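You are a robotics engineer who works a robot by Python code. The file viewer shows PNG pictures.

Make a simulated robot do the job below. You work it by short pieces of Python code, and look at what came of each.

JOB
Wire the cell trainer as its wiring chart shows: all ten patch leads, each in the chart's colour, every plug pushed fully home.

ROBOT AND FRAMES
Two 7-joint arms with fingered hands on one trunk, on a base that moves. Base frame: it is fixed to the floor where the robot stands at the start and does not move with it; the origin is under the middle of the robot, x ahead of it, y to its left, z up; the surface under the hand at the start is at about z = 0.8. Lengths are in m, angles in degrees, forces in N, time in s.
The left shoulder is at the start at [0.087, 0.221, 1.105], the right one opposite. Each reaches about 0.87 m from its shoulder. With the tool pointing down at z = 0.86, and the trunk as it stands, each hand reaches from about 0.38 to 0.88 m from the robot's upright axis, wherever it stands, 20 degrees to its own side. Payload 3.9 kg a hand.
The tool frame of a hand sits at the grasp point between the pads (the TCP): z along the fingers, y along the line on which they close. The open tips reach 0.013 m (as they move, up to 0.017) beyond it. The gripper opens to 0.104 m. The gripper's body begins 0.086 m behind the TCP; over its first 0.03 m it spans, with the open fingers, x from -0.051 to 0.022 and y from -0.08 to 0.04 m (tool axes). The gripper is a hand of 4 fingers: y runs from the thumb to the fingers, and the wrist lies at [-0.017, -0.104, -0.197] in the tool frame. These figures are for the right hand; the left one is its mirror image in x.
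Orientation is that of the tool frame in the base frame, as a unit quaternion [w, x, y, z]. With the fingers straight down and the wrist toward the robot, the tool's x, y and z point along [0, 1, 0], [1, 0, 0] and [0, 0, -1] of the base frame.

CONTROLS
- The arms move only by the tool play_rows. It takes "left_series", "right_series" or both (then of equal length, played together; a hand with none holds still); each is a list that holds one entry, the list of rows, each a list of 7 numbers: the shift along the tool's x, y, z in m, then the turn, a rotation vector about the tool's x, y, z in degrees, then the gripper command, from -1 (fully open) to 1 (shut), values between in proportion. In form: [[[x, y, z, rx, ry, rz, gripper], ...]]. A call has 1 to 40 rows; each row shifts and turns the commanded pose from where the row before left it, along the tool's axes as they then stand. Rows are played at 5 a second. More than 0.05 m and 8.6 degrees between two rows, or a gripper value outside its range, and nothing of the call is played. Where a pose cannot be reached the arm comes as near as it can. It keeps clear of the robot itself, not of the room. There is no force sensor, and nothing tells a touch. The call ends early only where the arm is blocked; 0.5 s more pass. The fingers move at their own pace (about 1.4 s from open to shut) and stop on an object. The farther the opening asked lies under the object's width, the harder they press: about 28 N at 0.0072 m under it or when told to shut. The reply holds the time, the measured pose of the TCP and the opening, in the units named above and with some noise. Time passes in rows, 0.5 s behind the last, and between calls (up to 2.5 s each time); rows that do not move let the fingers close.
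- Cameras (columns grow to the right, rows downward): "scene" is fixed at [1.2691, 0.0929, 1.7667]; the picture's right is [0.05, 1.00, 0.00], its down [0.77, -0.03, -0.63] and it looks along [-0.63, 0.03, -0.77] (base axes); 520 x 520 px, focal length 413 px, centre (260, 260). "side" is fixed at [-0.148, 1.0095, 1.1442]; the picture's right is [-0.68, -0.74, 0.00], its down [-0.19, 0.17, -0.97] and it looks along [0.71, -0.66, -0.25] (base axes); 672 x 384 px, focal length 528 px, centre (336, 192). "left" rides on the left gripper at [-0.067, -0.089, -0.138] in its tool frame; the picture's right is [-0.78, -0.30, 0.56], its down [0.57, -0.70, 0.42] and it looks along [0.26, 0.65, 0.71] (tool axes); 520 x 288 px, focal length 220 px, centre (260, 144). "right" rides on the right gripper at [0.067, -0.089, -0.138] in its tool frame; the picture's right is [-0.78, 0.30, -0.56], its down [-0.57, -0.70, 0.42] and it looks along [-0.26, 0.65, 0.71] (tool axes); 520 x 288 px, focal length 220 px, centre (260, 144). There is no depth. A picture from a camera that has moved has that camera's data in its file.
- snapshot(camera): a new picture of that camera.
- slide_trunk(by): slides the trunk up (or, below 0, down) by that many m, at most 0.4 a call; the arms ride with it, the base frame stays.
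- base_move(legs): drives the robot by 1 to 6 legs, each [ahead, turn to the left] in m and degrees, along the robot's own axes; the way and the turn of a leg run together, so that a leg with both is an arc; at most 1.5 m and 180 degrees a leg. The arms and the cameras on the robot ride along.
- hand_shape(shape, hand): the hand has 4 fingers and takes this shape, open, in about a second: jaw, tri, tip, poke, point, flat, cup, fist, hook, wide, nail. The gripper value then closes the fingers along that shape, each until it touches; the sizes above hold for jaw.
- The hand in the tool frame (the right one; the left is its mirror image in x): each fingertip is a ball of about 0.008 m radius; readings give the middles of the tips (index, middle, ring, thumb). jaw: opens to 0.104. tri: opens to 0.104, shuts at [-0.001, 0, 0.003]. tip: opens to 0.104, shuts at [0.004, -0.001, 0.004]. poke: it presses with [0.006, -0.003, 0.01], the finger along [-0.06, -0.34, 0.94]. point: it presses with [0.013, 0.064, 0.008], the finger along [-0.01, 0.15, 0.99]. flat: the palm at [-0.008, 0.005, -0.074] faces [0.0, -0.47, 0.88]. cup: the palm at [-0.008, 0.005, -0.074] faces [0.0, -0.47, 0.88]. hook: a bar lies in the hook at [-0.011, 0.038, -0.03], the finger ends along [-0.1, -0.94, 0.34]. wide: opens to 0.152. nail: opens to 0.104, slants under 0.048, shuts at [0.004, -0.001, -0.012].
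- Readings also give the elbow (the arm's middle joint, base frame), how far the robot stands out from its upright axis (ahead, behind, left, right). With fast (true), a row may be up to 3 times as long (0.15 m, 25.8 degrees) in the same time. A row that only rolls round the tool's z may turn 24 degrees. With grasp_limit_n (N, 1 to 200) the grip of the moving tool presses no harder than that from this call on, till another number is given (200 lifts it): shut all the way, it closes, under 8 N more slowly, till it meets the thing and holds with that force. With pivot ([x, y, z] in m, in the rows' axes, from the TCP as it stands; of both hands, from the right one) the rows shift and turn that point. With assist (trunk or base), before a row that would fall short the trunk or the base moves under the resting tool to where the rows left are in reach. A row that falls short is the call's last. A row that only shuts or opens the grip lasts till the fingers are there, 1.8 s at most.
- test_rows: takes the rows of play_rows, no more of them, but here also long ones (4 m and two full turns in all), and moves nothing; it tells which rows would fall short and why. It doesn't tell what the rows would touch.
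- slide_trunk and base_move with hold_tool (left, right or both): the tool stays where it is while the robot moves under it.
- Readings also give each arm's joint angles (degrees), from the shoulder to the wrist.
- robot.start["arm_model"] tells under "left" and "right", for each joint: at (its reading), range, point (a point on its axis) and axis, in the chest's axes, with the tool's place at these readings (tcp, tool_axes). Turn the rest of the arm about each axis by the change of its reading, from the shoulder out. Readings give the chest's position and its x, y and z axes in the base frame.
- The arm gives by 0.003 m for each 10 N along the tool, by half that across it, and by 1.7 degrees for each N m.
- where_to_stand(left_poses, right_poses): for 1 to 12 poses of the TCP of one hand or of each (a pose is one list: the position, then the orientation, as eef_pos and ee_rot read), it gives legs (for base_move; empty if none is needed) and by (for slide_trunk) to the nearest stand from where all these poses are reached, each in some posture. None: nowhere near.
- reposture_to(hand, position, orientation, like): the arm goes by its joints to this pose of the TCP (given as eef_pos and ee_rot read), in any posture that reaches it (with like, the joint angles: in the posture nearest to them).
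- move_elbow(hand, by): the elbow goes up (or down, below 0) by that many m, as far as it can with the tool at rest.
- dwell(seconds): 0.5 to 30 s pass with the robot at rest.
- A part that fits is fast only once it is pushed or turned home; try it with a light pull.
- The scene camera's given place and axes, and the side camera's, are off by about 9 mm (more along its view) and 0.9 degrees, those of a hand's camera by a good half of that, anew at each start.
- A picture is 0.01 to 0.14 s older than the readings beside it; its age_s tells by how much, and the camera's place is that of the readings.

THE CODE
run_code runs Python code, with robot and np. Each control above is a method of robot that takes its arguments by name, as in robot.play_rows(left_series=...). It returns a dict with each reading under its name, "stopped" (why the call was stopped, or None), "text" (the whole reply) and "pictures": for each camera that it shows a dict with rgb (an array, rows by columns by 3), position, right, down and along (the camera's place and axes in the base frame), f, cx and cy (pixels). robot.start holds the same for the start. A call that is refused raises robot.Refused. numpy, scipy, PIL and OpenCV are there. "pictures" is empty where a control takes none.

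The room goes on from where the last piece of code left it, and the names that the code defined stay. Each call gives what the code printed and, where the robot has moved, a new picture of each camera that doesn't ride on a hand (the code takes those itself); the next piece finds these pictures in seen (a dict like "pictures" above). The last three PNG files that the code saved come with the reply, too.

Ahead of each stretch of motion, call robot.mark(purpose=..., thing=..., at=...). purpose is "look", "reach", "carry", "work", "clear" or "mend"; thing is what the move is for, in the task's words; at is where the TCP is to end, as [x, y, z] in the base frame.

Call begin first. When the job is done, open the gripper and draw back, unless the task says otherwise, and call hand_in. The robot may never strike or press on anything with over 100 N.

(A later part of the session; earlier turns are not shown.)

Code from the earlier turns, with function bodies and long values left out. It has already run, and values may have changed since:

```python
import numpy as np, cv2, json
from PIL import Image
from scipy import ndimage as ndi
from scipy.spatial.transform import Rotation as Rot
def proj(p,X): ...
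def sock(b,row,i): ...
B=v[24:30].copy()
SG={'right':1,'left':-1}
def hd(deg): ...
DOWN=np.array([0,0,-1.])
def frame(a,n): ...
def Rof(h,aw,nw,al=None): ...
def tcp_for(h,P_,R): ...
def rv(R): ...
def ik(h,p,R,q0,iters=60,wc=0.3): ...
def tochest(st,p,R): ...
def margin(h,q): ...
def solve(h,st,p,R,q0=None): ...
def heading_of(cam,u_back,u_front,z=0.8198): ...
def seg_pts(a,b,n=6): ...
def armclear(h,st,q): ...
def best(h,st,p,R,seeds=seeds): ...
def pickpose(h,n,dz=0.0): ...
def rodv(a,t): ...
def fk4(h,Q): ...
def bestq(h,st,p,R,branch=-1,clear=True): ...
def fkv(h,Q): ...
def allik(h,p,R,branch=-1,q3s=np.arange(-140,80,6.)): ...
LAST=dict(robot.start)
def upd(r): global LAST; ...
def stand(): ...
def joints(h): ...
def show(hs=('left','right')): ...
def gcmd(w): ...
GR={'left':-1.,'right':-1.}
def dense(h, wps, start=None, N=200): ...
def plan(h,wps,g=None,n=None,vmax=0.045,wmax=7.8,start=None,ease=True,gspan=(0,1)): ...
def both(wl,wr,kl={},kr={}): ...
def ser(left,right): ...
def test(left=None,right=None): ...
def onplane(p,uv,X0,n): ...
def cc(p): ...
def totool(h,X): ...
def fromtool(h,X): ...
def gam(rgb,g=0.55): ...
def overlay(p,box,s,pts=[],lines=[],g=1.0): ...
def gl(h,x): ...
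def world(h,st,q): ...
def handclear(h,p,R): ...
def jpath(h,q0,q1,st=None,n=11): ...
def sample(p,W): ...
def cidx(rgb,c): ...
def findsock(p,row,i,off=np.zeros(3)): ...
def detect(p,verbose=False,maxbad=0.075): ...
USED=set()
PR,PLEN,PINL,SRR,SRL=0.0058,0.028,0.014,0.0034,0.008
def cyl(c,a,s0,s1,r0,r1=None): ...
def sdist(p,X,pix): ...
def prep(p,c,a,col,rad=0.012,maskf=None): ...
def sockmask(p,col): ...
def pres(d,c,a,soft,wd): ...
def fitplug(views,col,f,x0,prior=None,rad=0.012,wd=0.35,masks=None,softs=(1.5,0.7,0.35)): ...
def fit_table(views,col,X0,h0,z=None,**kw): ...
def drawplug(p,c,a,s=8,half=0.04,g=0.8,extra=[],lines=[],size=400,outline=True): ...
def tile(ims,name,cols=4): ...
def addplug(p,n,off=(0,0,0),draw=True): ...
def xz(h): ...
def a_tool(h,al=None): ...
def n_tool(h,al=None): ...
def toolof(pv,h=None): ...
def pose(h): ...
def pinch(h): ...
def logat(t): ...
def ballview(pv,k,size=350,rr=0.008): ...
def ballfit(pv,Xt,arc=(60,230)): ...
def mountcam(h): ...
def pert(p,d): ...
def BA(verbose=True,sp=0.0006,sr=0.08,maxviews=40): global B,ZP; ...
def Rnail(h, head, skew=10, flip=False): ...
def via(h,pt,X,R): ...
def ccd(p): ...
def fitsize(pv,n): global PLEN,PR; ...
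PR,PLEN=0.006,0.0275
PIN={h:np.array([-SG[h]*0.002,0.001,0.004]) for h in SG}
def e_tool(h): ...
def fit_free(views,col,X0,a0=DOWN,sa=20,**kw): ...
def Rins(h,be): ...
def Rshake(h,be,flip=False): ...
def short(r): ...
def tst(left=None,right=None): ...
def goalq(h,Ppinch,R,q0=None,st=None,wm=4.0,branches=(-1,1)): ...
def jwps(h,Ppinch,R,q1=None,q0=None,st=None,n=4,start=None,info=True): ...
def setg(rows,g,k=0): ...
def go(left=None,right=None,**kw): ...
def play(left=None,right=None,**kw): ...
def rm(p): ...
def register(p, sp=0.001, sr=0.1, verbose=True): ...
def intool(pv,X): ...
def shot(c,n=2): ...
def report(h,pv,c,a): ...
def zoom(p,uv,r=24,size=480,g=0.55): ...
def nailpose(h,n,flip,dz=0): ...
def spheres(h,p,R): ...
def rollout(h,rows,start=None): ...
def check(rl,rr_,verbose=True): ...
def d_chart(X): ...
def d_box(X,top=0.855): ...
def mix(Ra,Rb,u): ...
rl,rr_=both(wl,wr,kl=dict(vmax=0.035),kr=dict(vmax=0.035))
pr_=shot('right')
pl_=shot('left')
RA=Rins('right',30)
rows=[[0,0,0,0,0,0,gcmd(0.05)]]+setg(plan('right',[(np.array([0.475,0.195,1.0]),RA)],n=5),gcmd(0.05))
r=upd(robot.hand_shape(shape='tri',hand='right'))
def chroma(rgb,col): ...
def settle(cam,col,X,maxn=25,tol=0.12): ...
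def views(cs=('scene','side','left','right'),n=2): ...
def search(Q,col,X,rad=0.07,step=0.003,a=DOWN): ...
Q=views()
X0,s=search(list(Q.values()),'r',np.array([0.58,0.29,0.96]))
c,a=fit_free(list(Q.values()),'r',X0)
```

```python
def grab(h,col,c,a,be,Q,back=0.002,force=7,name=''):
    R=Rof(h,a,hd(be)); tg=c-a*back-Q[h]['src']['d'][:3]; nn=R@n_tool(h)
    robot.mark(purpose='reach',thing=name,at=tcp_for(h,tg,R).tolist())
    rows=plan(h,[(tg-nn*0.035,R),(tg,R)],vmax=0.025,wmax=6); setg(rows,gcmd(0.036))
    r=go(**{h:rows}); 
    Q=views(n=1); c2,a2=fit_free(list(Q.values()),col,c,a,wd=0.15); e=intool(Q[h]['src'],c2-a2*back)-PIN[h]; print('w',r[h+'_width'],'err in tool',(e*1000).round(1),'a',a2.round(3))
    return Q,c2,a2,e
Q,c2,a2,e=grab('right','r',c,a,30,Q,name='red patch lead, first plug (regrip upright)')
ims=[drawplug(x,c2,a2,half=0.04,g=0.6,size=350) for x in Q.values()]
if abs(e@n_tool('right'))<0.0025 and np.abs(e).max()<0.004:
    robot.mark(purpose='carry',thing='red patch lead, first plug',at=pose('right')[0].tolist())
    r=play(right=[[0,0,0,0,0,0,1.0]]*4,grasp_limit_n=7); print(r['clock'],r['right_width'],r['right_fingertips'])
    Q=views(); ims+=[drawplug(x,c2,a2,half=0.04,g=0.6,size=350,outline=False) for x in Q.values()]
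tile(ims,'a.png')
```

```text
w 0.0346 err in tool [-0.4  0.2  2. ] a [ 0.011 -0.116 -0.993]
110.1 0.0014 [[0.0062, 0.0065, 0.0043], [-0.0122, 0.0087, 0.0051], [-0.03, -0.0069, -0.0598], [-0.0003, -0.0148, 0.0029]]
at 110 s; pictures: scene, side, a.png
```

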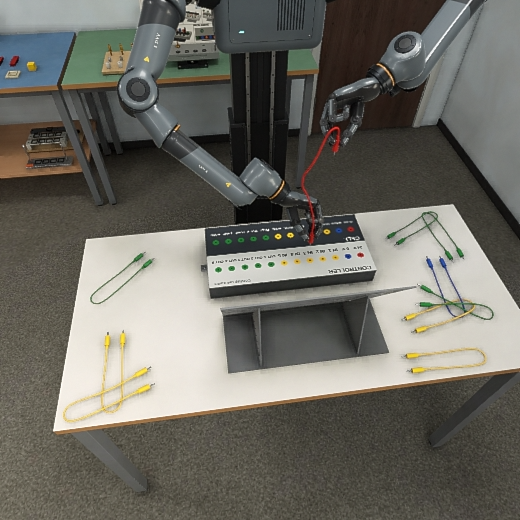

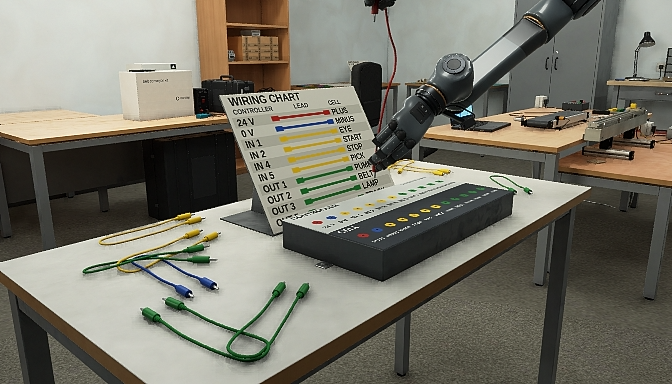

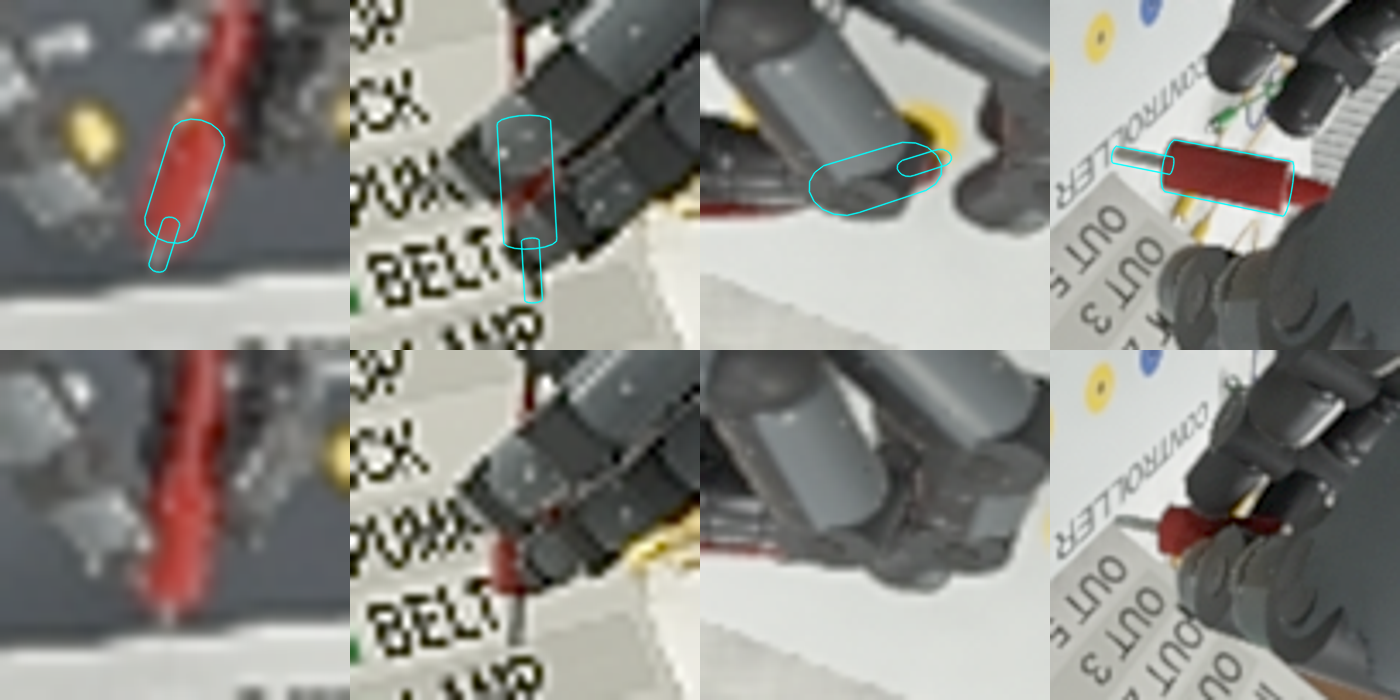

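```python
INH={}
def hpose(Q,h):
    p=Q[h]['src']; tp,R=toolof(p); d=p.get('d',np.zeros(6)); Rd=Rot.from_rotvec(d[3:]).as_matrix(); cp=p['position']
    return cp+d[:3]+Rd@(tp-cp),Rd@R
def fit_held(Q,h,col,use,tips={},init=None):
    tp,R=hpose(Q,h); al=np.radians(47); c0,a0=init or (PIN[h]+a_tool(h,al)*0.004,a_tool(h,al)); ft=np.array(LAST[h+'_fingertips'])
    g0=np.array([(ft[0,0]+ft[1,0])/2*0.7+ft[3,0]*0.3,(ft[0,1]+ft[1,1])/4+ft[3,1]/2+0.0017,(ft[0,2]+ft[1,2]+ft[3,2])/3])
    u=np.cross(a0,[0,1,0]); u/=np.linalg.norm(u); w=np.cross(a0,u)
    def ft_(x):
        a=a0+(u*x[3]+w*x[4])*0.035; return c0+x[:3]/1000,a/np.linalg.norm(a)
    def f(x): c,a=ft_(x); return tp+R@c,R@a
    def prior(x):
        c,a=ft_(x); d=g0-c; d-=a*(d@a); r=[d/0.001*1.0,[a[1]/0.07*0.7,x[3]*2/12*0.7],x[:3]/20]
        for k,uv in tips.items(): r.append((proj(Q[k],tp+R@(c+a*(PLEN/2+PINL)))-uv)*4)
        return np.concatenate(r)
    x,(c,a)=fitplug([Q[k] for k in use],col,f,np.zeros(5),prior=prior,wd=0.03,softs=(0.7,0.35),masks=[sockmask(Q[k],col) for k in use])
    ct,at=ft_(x); INH[h]=(ct,at); print(h,'c',(ct*1000).round(1),'alpha %.1f ay %.1f'%(np.degrees(np.arctan2(at[2],SG[h]*at[0])),np.degrees(np.arcsin(at[1]))),'grip above base %.1f'%(((ct-g0)@at+PLEN/2)*1000),'tip',((ct+at*(PLEN/2+PINL))*1000).round(1),'a_w',a.round(3))
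    return c,a
c,a=fit_held(Q,'right','r',['right','side','scene'])
tile([drawplug(Q[k],c+a*0.0,a,half=0.035,g=0.55,size=450) for k in ['right','side','scene']],'a.png')
```

```text
right c [-1.7 -1.9  8.5] alpha 48.4 ay 0.2 grip above base 17.4 tip [16.7 -1.8 29.3] a_w [ 0.099 -0.045 -0.994]
at 110 s; pictures: a.png
```

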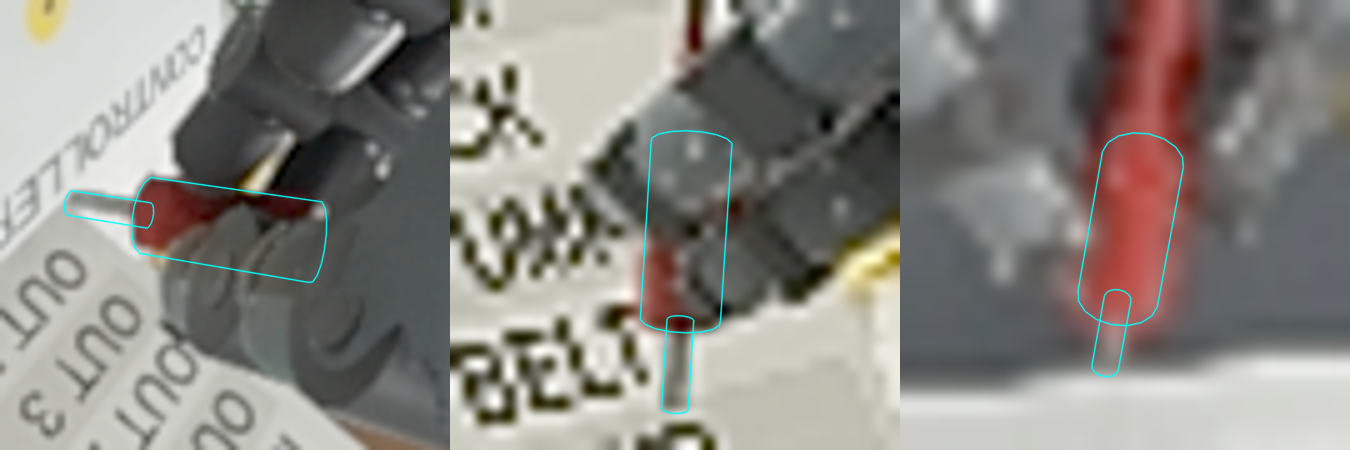

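```python
def tip_t(h): c,a=INH[h]; return c+a*(PLEN/2+PINL)
def Rplug(h,be): return frame(DOWN,hd(be))@frame(INH[h][1],n_tool(h)).T
def tipwp(h,X,be): return via(h,tip_t(h),X,Rplug(h,be))
al=np.radians(47.5); INH['left']=(np.array([-0.0212,0.0008,0.0296])-a_tool('left',al)*(PLEN/2+PINL),a_tool('left',al))
SK=sock(B,0,0); BER=35
wr=[tipwp('right',SK+[0,-0.03,0.05],BER),tipwp('right',SK+[0,0,0.007],BER)]
wl=[(np.array([0.43,0.46,1.14]),Rins('left',-18)),(np.array([0.40,0.53,1.02]),Rins('left',-15))]
rl,rr_=both(wl,wr,kl=dict(vmax=0.035),kr=dict(vmax=0.03)); check(rl,rr_)
robot.mark(purpose='carry',thing='red patch lead, plug for 24 V',at=tcp_for('right',*wr[-1]).tolist())
r=go(rl,rr_); show(); print(r['left_fingertips'],r['right_fingertips'])
def aim(h,col,SK,use,tips={},size=400,Q=None):
    Q=Q or views(); c,a=fit_held(Q,h,col,use,tips,init=INH[h]); t=c+a*(PLEN/2+PINL); print('tip - socket',((t-SK)*1000).round(1))
    ims=[]
    for k in use:
        ims.append(drawplug(Q[k],t-a*0.005-a*(PLEN/2+PINL-0.005),a,half=0.04,g=0.6,size=size,extra=[SK],lines=[[SK,SK+[0,0,0.006]]])); print(k,drawplug.box,round(drawplug.s,3))
    tile(ims,'a.png'); return Q,c,a,t
Q,c,a,t=aim('right','r',SK,['right','left','side','scene'])
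```

```text
rows 12 hand-hand min 0.064 env min 0.020 tcp dist 0.199..0.291 end 0.199
t 113.1 stand [0.0366 0.1621 5.5145 1.4444]
left pinch [0.4011 0.5272 1.0204] a [-0.002 -0.    -1.   ] n [ 0.966 -0.26  -0.002] w 0.002 q [  51.   96. -119.  108.   27.   40.  -45.]
right pinch [0.5093 0.4283 0.8908] a [-0.089 -0.064 -0.994] n [ 0.816  0.568 -0.109] w 0.0016 q [ 38.  -3. -72.  33. -57.  21.  29.]
[[-0.0081, 0.0103, 0.0037], [0.0103, 0.0084, 0.0047], [0.0293, -0.0051, -0.0639], [-0.0006, -0.0123, 0.0034]] [[0.0062, 0.0065, 0.0043], [-0.0122, 0.0087, 0.0051], [-0.03, -0.0049, -0.0633], [-0.0003, -0.0148, 0.0029]]
right c [-1.9 -1.7  8.1] alpha 47.7 ay -0.3 grip above base 16.9 tip [16.7 -1.9 28.6] a_w [-0.005 -0.011 -1.   ]
tip - socket [-1.7  1.2  5.4]
right (211, 144, 315, 248) 3.846
left (289, 157, 337, 205) 8.333
side (295, 183, 339, 227) 9.091
scene (350, 234, 376, 260) 15.385
at 116 s; pictures: scene, side, a.png
```

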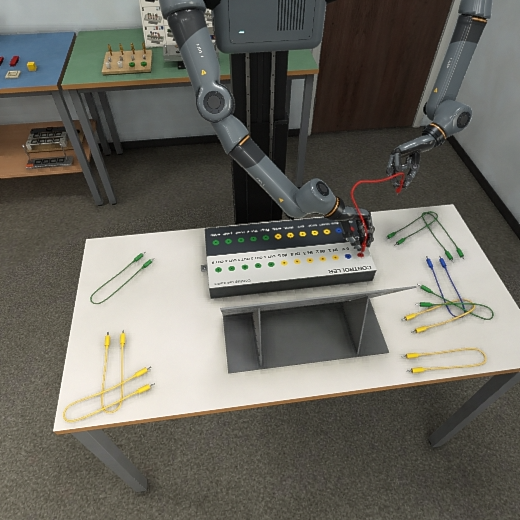

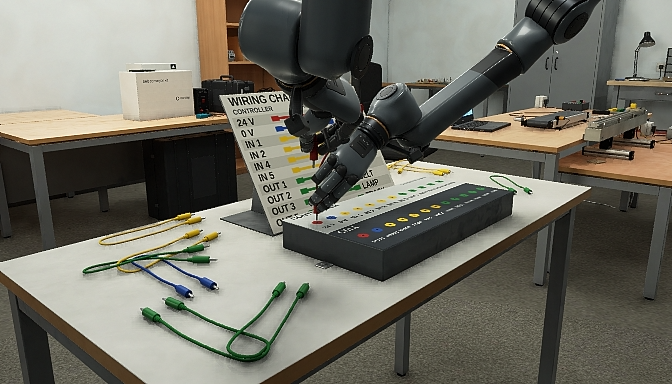

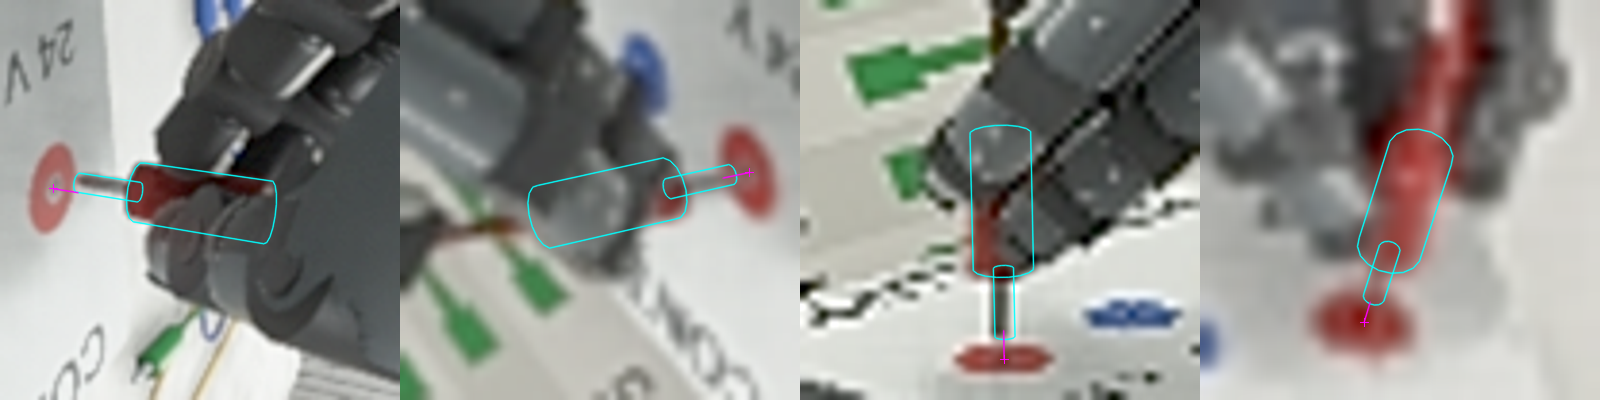

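```python
def rel(h,ds,g=None):
    R=pose(h)[1]; return [[float(v) for v in np.r_[R.T@np.asarray(d,float),0,0,0,GR[h] if g is None else g]] for d in ds]
robot.mark(purpose='work',thing='red patch lead, plug into 24 V',at=(pose('right')[0]+SK-t+[0,0,-0.014]).tolist())
d=SK-t
r=play(right=rel('right',[[d[0],d[1],-0.001],[0,0,-0.002],[0,0,d[2]+0.003-0.0005],[0,0,-0.0025],[0,0,-0.002]])); print(r['right_fingertips'])
Q,c,a,t=aim('right','r',SK,['right','left','side','scene'])
```

```text
[[0.0062, 0.0065, 0.0043], [-0.0122, 0.0087, 0.0051], [-0.03, -0.0049, -0.0633], [-0.0003, -0.0148, 0.0029]]
right c [-1.7 -1.9  7.6] alpha 47.6 ay 0.1 grip above base 16.7 tip [17.  -1.8 28.1] a_w [-0.009 -0.007 -1.   ]
tip - socket [-0.3 -0.9 -2.6]
right (211, 144, 315, 248) 3.846
left (293, 156, 341, 204) 8.333
side (295, 187, 339, 231) 9.091
scene (349, 236, 375, 262) 15.385
at 118 s; pictures: scene, side, a.png
```

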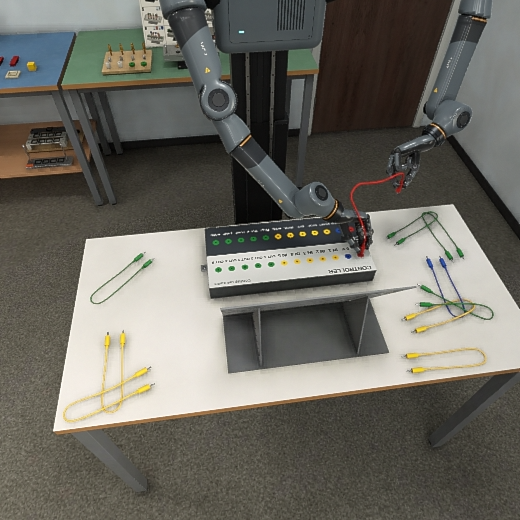

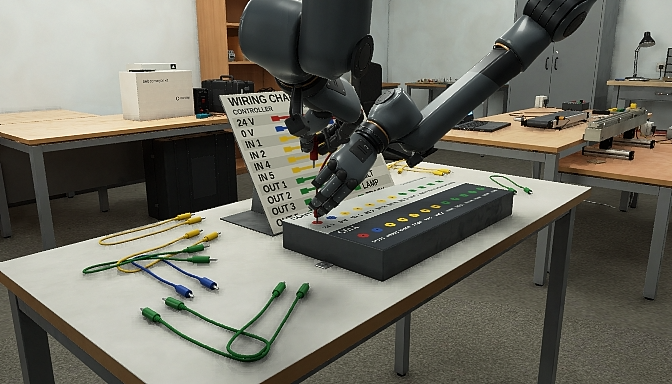

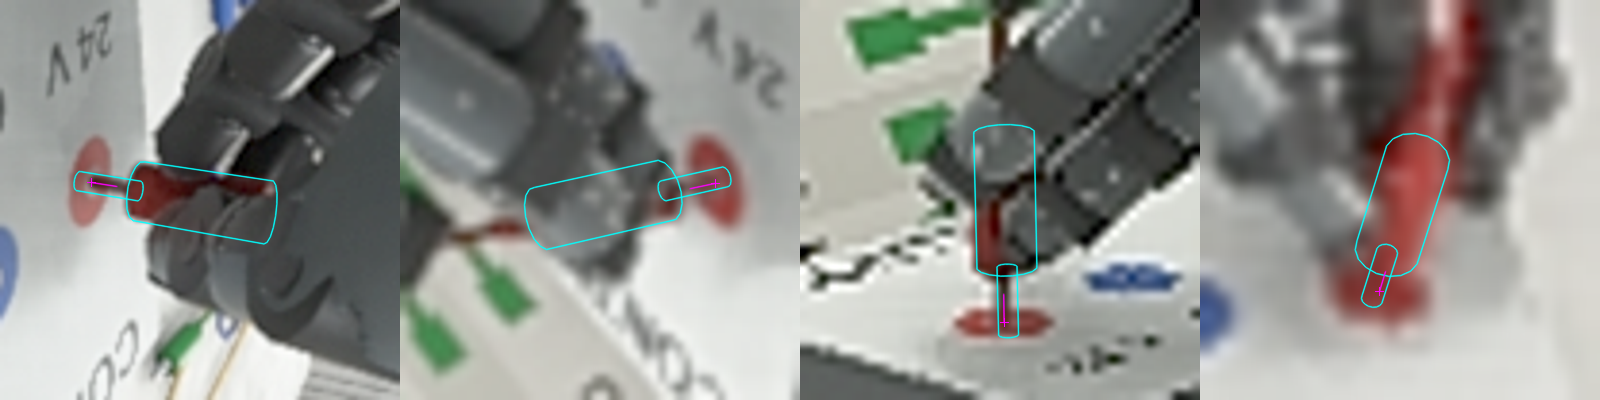

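```python
z0=pose('right')[0][2]
r=play(right=rel('right',[[0,0,-0.003]]*3+[[0,0,-0.002]]*2)); print(r['right_fingertips'],'dz',pose('right')[0][2]-z0)
Q,c,a,t=aim('right','r',SK,['right','left','side','scene'])
def seatview(Q,SK,use,size=400,half=0.035):
    return [drawplug(Q[k],SK+[0,0,PLEN/2],DOWN,half=half,g=0.6,size=size,outline=False,extra=[SK+[0,0,PLEN]]) for k in use]
tile(seatview(Q,SK,['right','left','side','scene']),'b.png')
```

```text
[[0.0059, 0.0035, 0.0032], [-0.0122, 0.0087, 0.0051], [-0.0298, -0.0035, -0.0642], [-0.0012, -0.0129, 0.0035]] dz -0.011250999668575679
right c [-5.7 -1.6  3.7] alpha 40.4 ay 3.6 grip above base 11.2 tip [15.4  0.1 21.7] a_w [-0.146 -0.027 -0.989]
tip - socket [-5.4 -0.9 -8.3]
right (218, 145, 322, 249) 3.846
left (297, 155, 345, 203) 8.333
side (295, 190, 339, 234) 9.091
scene (348, 237, 374, 263) 15.385
at 119 s; pictures: scene, side, a.png, b.png
```

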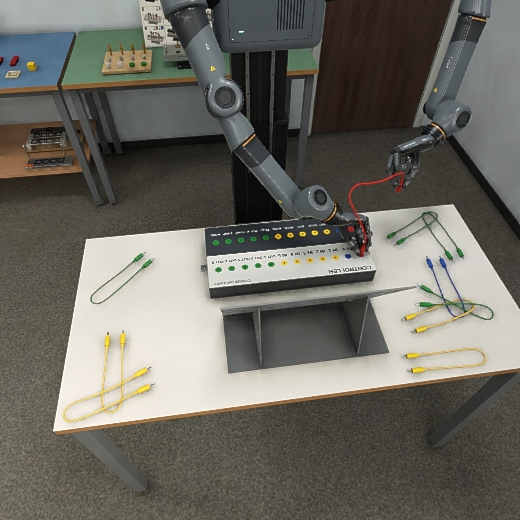

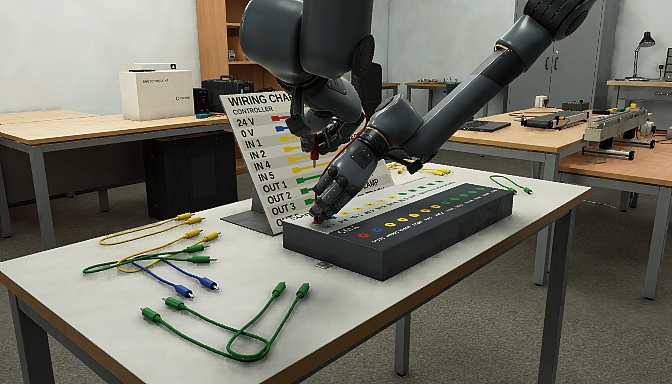

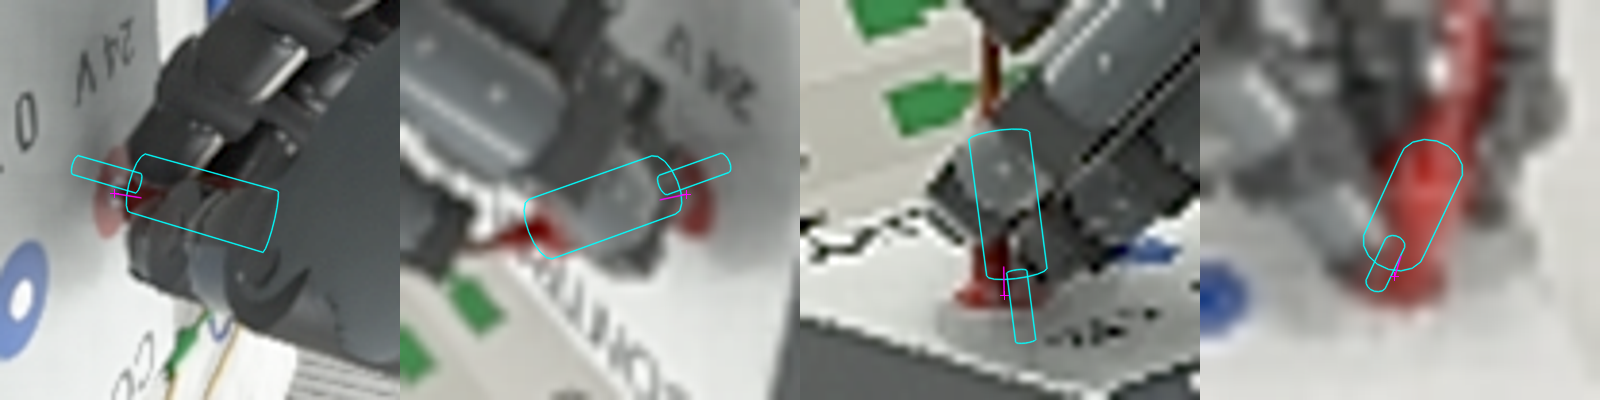

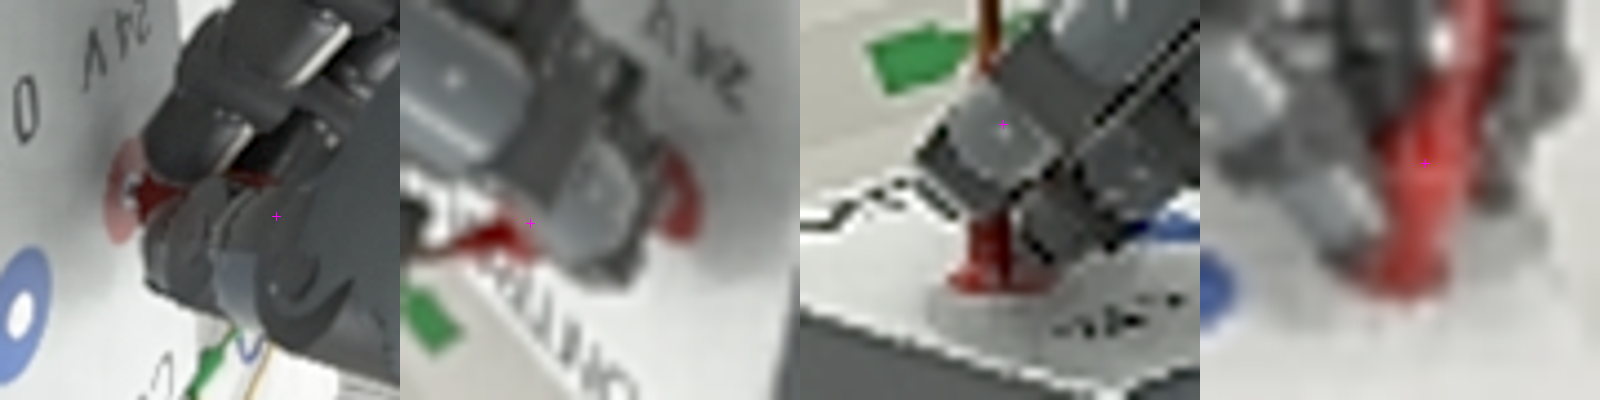

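```python
g=gcmd(0.022)
rows=[[0,0,0,0,0,0,g]]+rel('right',[[0,0,0.005],[0,0,0.005]],g)+[[0,0,0,0,0,0,1.0]]*3
r=play(right=rows,grasp_limit_n=20); print(r['clock'],r['right_width'],r['right_fingertips'])
Q=views(('right','side','left')); ims=seatview(Q,SK,['right','left','side'])
z0=pose('right')[0][2]
r=play(right=rel('right',[[0,0,-0.002]]*4)); print(r['right_width'],r['right_fingertips'],'dz',pose('right')[0][2]-z0)
Q=views(('right','side','left')); ims+=seatview(Q,SK,['right','left','side']); tile(ims,'a.png',3)
```

```text
122.5 0.0 [[0.0075, 0.0021, 0.004], [-0.0118, 0.0104, 0.0052], [-0.0306, -0.0075, -0.0591], [0.0008, -0.0108, 0.0027]]
0.0 [[0.007, 0.0017, 0.0029], [-0.0118, 0.0104, 0.0052], [-0.0303, -0.0047, -0.064], [-0.0007, -0.0104, 0.0032]] dz -0.004229557730899058
at 124 s; pictures: scene, side, a.png
```

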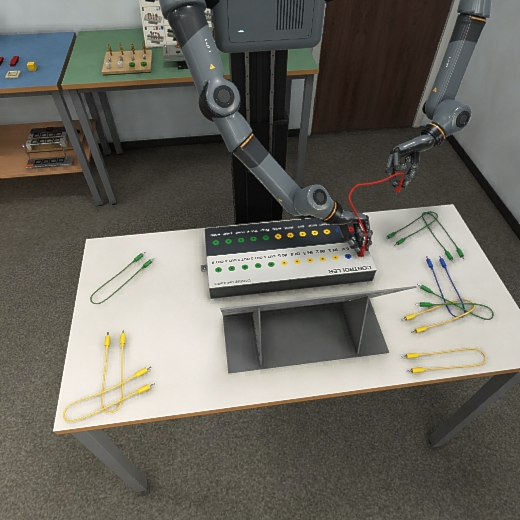

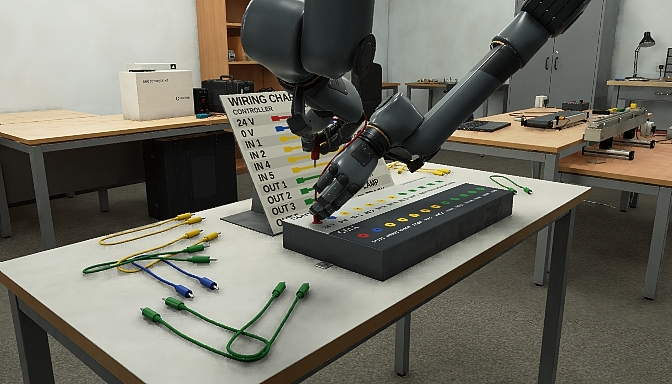

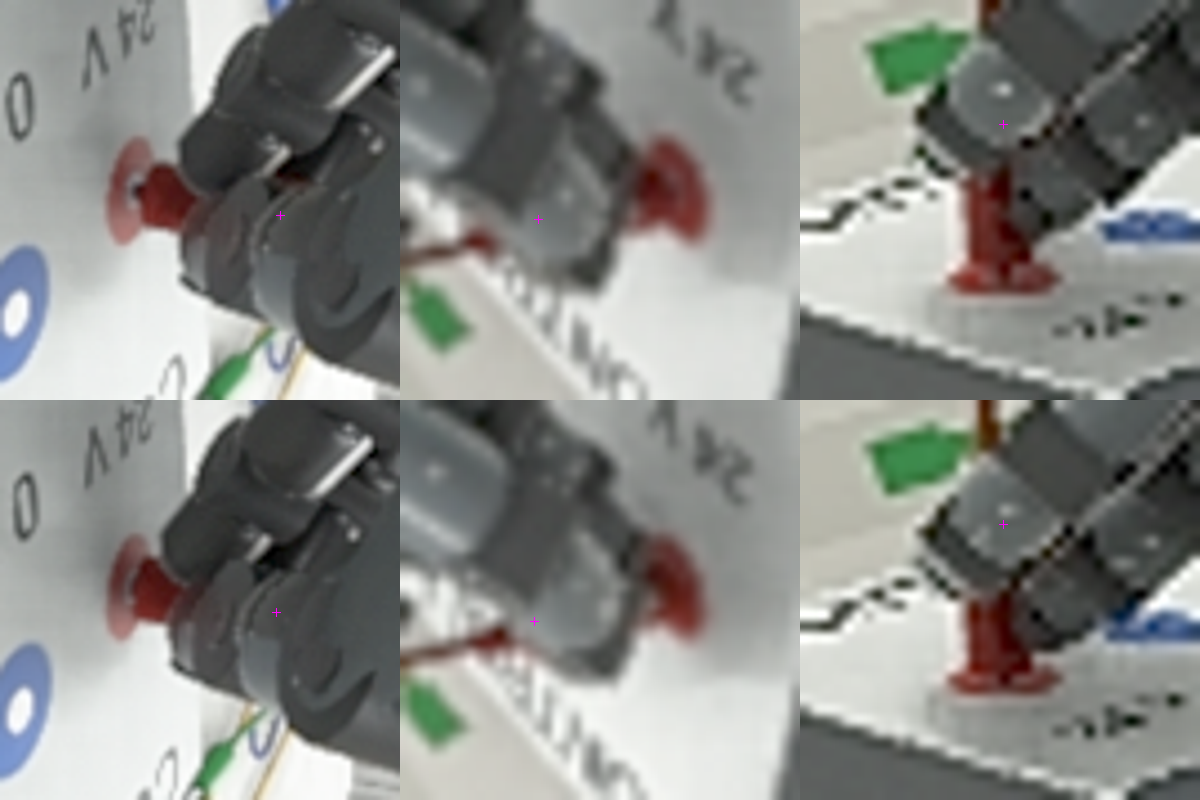

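```python
Q=views(n=3); print(pose('right')[0][2]-z0, hpose(Q,'right')[0][2]-z0,[len(Q[k]['src'].get('socks',[])) for k in SG])
def ring(X,r): return [X+r*hd(t) for t in range(0,361,15)]
def gapview(q,SK,size=500,half=0.018,gaps=(0,)):
    return drawplug(q,SK+[0,0,0.006],DOWN,half=half,g=0.55,size=size,outline=False,lines=[ring(SK,0.01)]+[ring(SK+[0,0,g_],PR) for g_ in gaps])
tile([gapview(Q[k],SK) for k in ['right','left','side']]+[drawplug(Q[k],SK+[0,0,0.006],DOWN,half=0.018,g=0.55,size=500,outline=False) for k in ['right','left','side']],'a.png',3)
print(joints('right'))
```

```text
-0.004229557730899058 -0.004723656660411413 [3, 7]
[ 42.7  -4.4 -91.9  31.1 -16.3  16.7   8. ]
at 124 s; pictures: a.png
```

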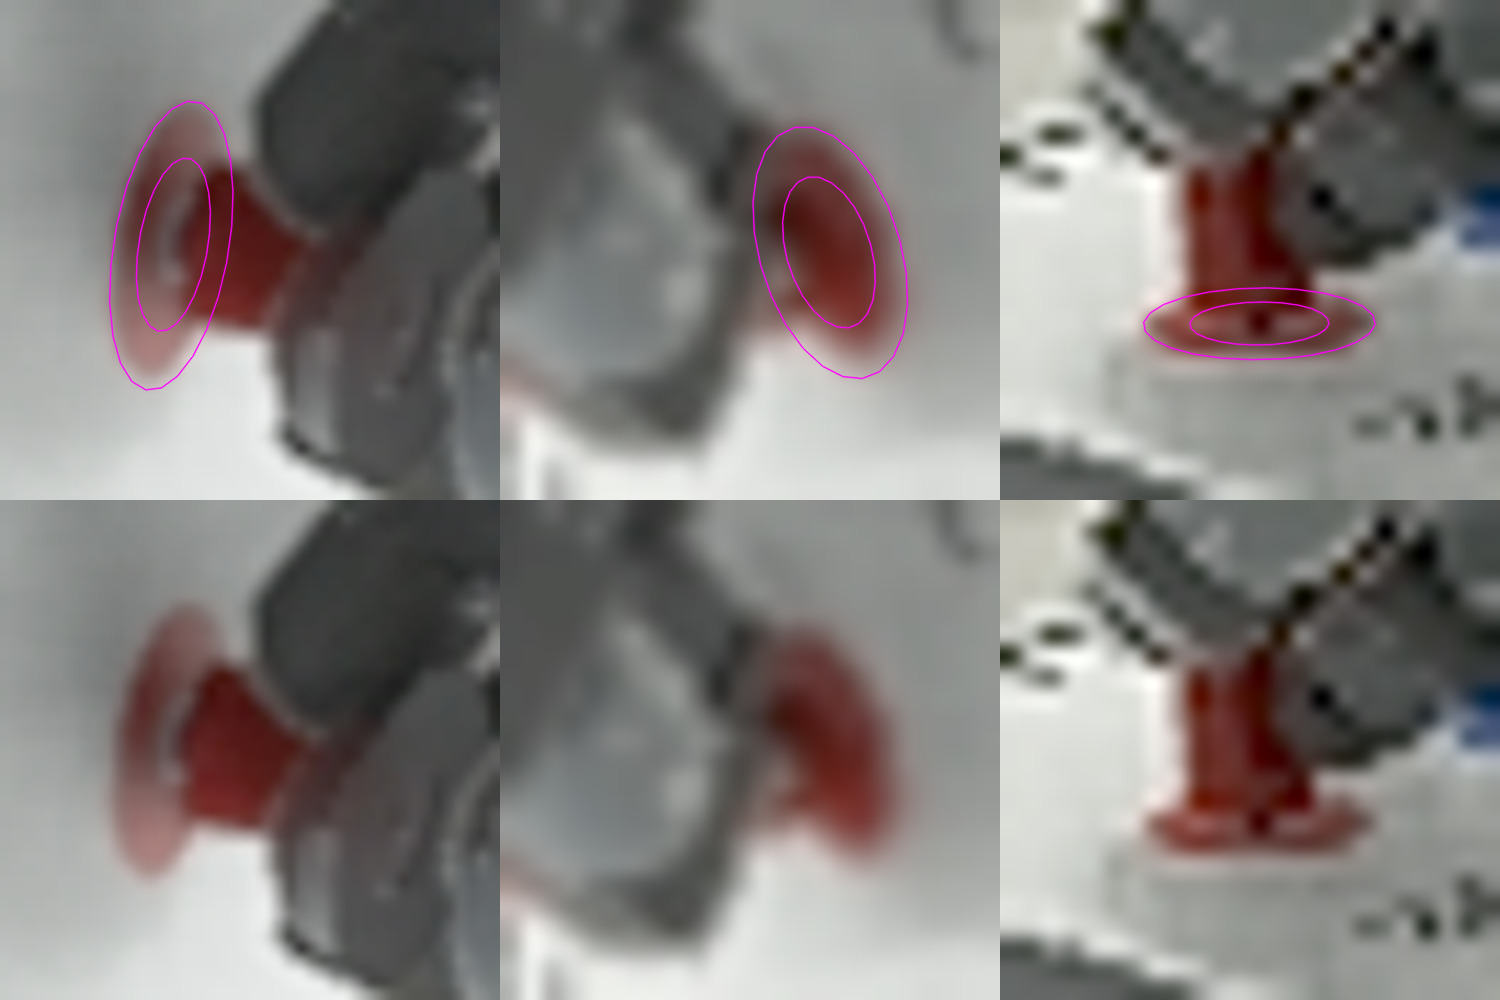

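```python
z1=hpose(Q,'right')[0]
nb=-hd(BER)*0.0005
r=play(right=rel('right',[nb+[0,0,-0.0015],nb+[0,0,-0.0015],[0,0,-0.001],[0,0,0]])); print(r['right_width'],r['right_fingertips'])
Q=views(('right','side','left')); print('moved',(hpose(Q,'right')[0]-z1)*1000)
tile([gapview(Q[k],SK,400) for k in ['right','side']]+[drawplug(Q[k],SK+[0,0,0.006],DOWN,half=0.018,g=0.55,size=400,outline=False) for k in ['right','side']],'a.png',4)
```

```text
0.0 [[0.007, 0.0017, 0.0029], [-0.0118, 0.0104, 0.0052], [-0.0303, -0.0047, -0.064], [-0.0022, -0.0098, 0.0028]]
moved [-0.847  -0.4855 -3.2944]
at 125 s; pictures: scene, side, a.png
```

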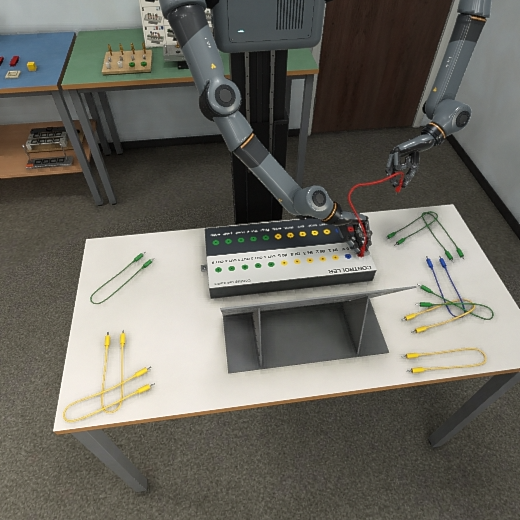

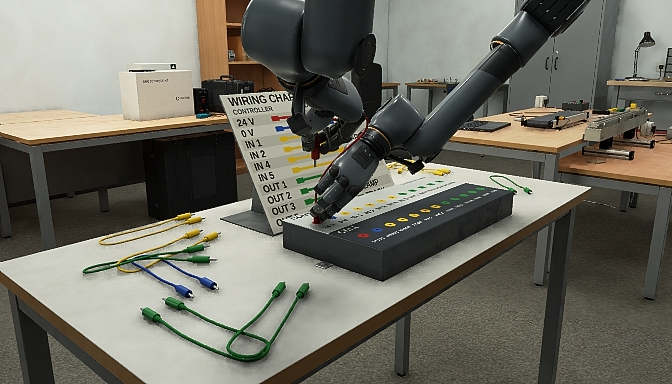

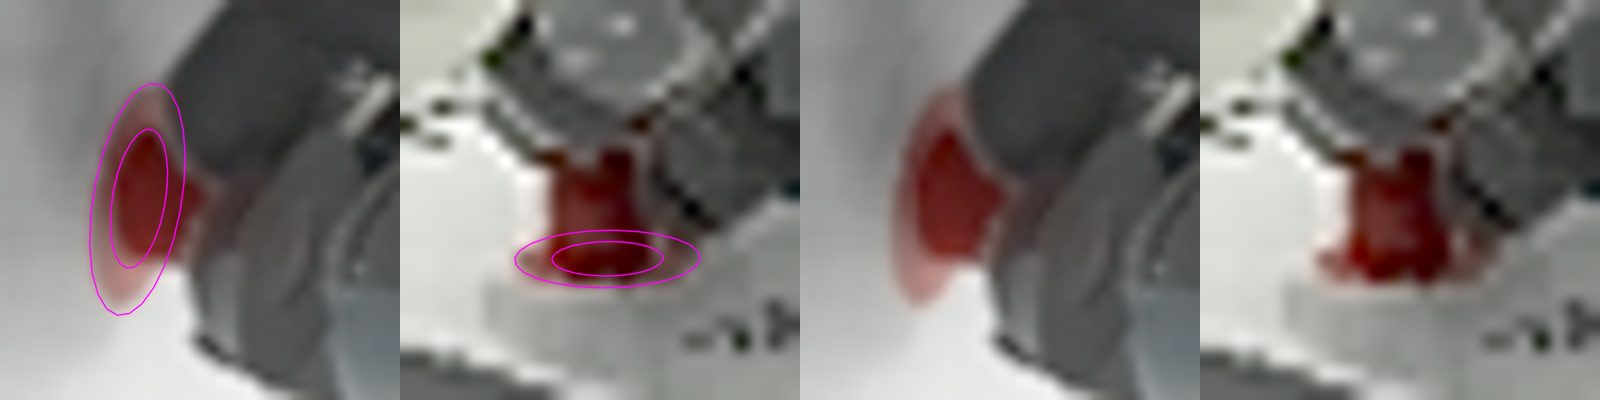

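```python
z1=hpose(Q,'right')[0]
r=play(right=rel('right',[[0,0,-0.001],[0,0,-0.001],[0,0,0]])); print(r['right_width'],r['right_fingertips'])
Q=views(('right','side','left')); print('moved',(hpose(Q,'right')[0]-z1)*1000)
ims=[gapview(Q[k],SK,400) for k in ['right','side']]; z1=hpose(Q,'right')[0]
r=play(right=rel('right',[[0,0,0.002],[0,0,0.002],[0,0,0],[0,0,0.002],[0,0,0.002],[0,0,0.002]]),grasp_limit_n=3); print(r['right_width'],r['right_fingertips'])
Q=views(('right','side','left')); print('moved',(hpose(Q,'right')[0]-z1)*1000)
tile(ims+[gapview(Q[k],SK,400) for k in ['right','side']],'a.png',4)
```

```text
0.0 [[0.0068, -0.0014, 0.0015], [-0.0118, 0.0104, 0.0052], [-0.0303, -0.0047, -0.064], [-0.0022, -0.0092, 0.002]]
moved [-0.9521 -0.6634 -2.4643]
0.0 [[0.0071, 0.0006, 0.0031], [-0.0118, 0.0104, 0.0052], [-0.0299, -0.0048, -0.0614], [-0.0005, -0.0105, 0.0029]]
moved [1.4824 0.4216 3.8394]
at 127 s; pictures: scene, side, a.png
```

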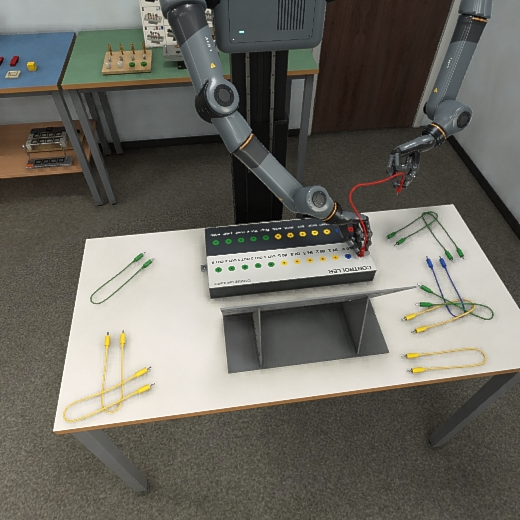

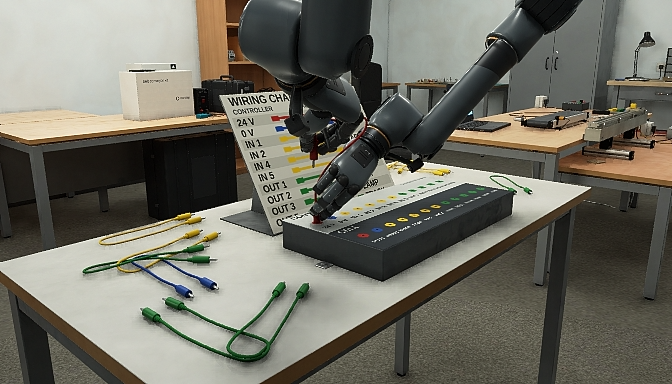

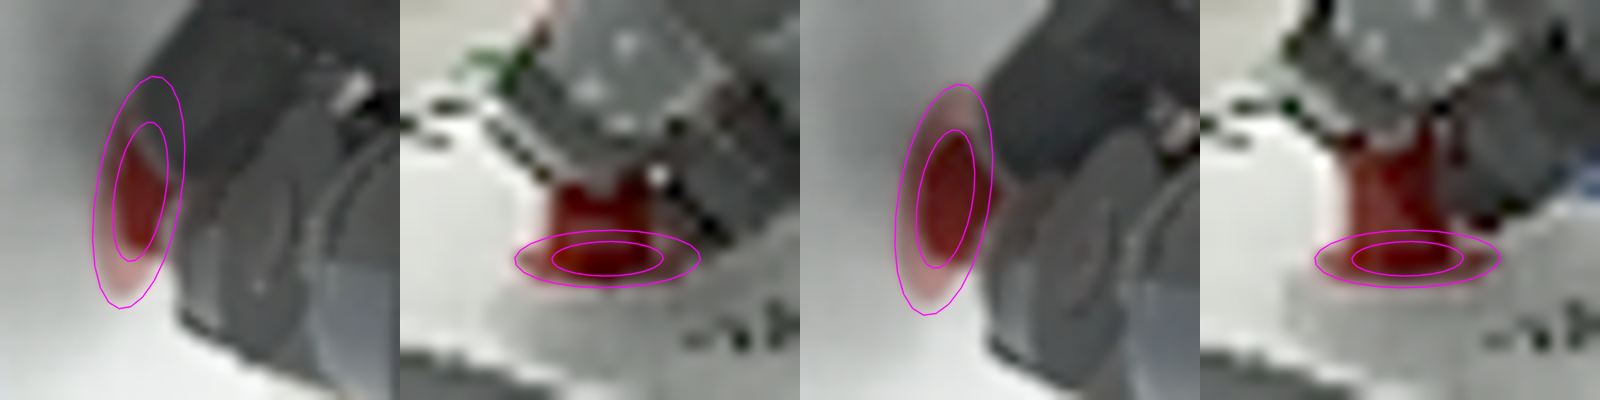

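```python
USED.add((0,0))
robot.mark(purpose='clear',thing='red patch lead, plug in 24 V',at=[0.39,0.27,1.0])
Q=views(('left','side','scene')); c,a=fit_held(Q,'left','r',['left','side','scene'],init=INH['left'])
g=gcmd(0.034); r=play(right=[[0,0,0,0,0,0,g]])
pc=pinch('right'); R=pose('right')[1]; SK=sock(B,1,0); BEL=-10
wr=[(pc-hd(BER)*0.04+[0,0,0.025],R),(np.array([0.42,0.31,0.97]),Rins('right',30)),(np.array([0.39,0.26,1.0]),Rins('right',25))]
wl=[tipwp('left',SK+[0,0.07,0.10],BEL),tipwp('left',SK+[0,0.02,0.045],BEL),tipwp('left',SK+[0,0,0.007],BEL)]
rr_=plan('right',wr,vmax=0.03); rl=plan('left',wl,vmax=0.025); z=lambda h:[0,0,0,0,0,0,GR[h]]
rl=[z('left')]*3+rl; rr_=rr_+[z('right')]*(len(rl)-len(rr_)); check(rl,rr_)
robot.mark(purpose='carry',thing='red patch lead, plug for PLUS',at=tcp_for('left',*wl[-1]).tolist())
r=go(rl,rr_); show(); print(r['left_fingertips'])
Q,c,a,t=aim('left','r',SK,['left','right','side','scene'])
```

```text
left c [-3.  -0.2  8. ] alpha 59.7 ay 1.3 grip above base 19.0 tip [-17.    0.5  31.9] a_w [ 0.285 -0.102 -0.953]
rows 12 hand-hand min 0.041 env min 0.011 tcp dist 0.170..0.203 end 0.192
t 131.1 stand [0.0355 0.1607 5.5202 1.4449]
left pinch [0.4105 0.4179 0.8954] a [-0.295  0.08  -0.952] n [ 0.938 -0.167 -0.305] w 0.002 q [  39.   72. -104.  103.   30.   12.  -34.]
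right pinch [0.3907 0.2611 1.0013] a [-0.  0. -1.] n [ 0.905  0.426 -0.   ] w 0.033 q [ 23.  46. -86. 113. -25. -21.  -2.]
[[-0.0081, 0.0103, 0.0037], [0.0103, 0.0084, 0.0047], [0.0293, -0.0051, -0.0639], [-0.0006, -0.0123, 0.0034]]
left c [-2.2 -1.   8.1] alpha 51.8 ay -0.4 grip above base 18.8 tip [-19.4  -1.2  29.9] a_w [-0.131  0.058 -0.99 ]
tip - socket [-4.   4.   5.2]
left (213, 136, 311, 234) 4.082
right (202, 109, 252, 159) 8.0
side (338, 193, 386, 241) 8.333
scene (340, 208, 366, 234) 15.385
at 131 s; pictures: scene, side, a.png
```

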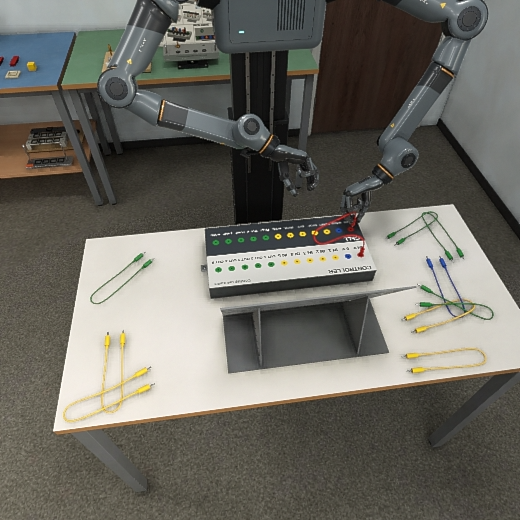

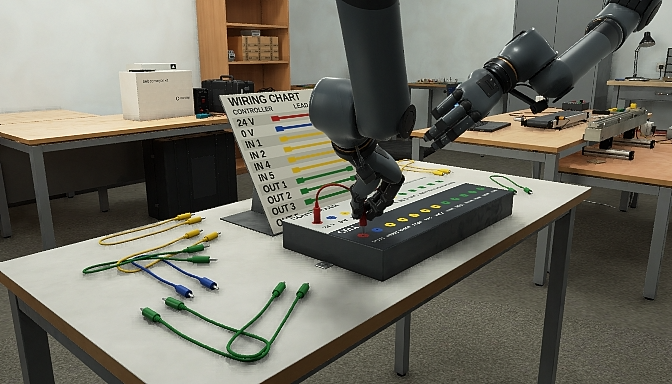

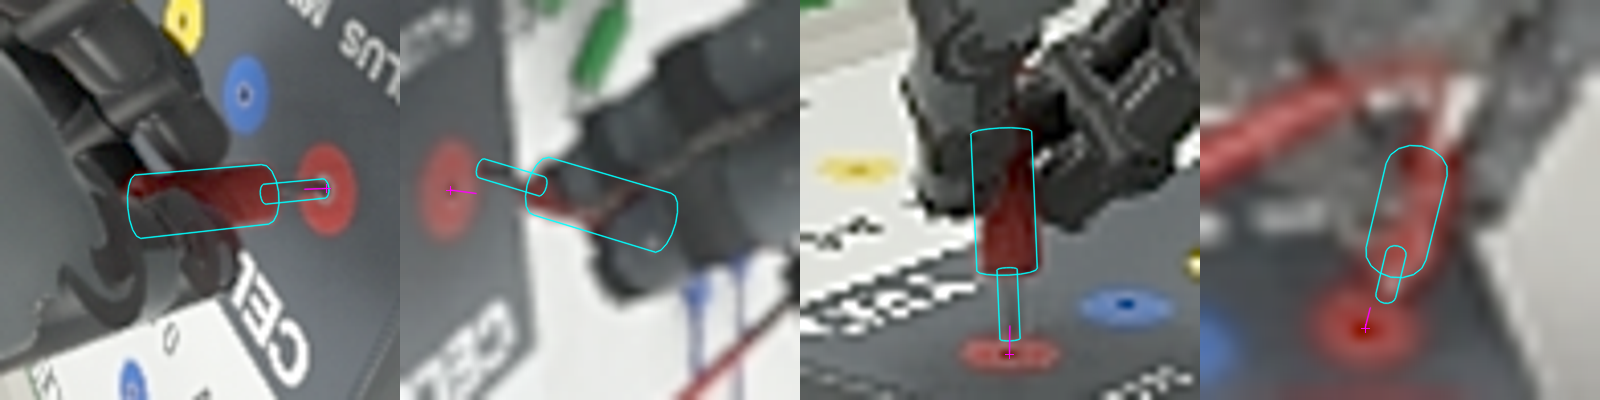

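```python
def correct(h,Q,X,be,n=3):
    # rows that take the held pin's tip to X, upright, from the registered pose
    return plan(h,[tipwp(h,X,be)],start=hpose(Q,h),n=n,ease=False)
r=go(left=correct('left',Q,SK+[0,0,0.004],BEL)); print(r['left_fingertips'])
Q,c,a,t=aim('left','r',SK,['left','right','side','scene'])
Image.fromarray(np.vstack([overlay(Q[k],(0,0,520,288),2,g=0.7) for k in ('right','left')])).save('b.png')
```

```text
[[-0.0081, 0.0103, 0.0037], [0.0103, 0.0084, 0.0047], [0.0293, -0.0051, -0.0639], [-0.0006, -0.0123, 0.0034]]
left c [-2.1 -1.   8. ] alpha 53.6 ay 0.8 grip above base 18.6 tip [-18.6  -0.6  30.4] a_w [ 0.028 -0.028 -0.999]
tip - socket [ 0.5 -0.8  3.7]
left (213, 136, 311, 234) 4.082
right (200, 110, 250, 160) 8.0
side (339, 193, 387, 241) 8.333
scene (339, 209, 365, 235) 15.385
at 132 s; pictures: scene, side, a.png, b.png
```

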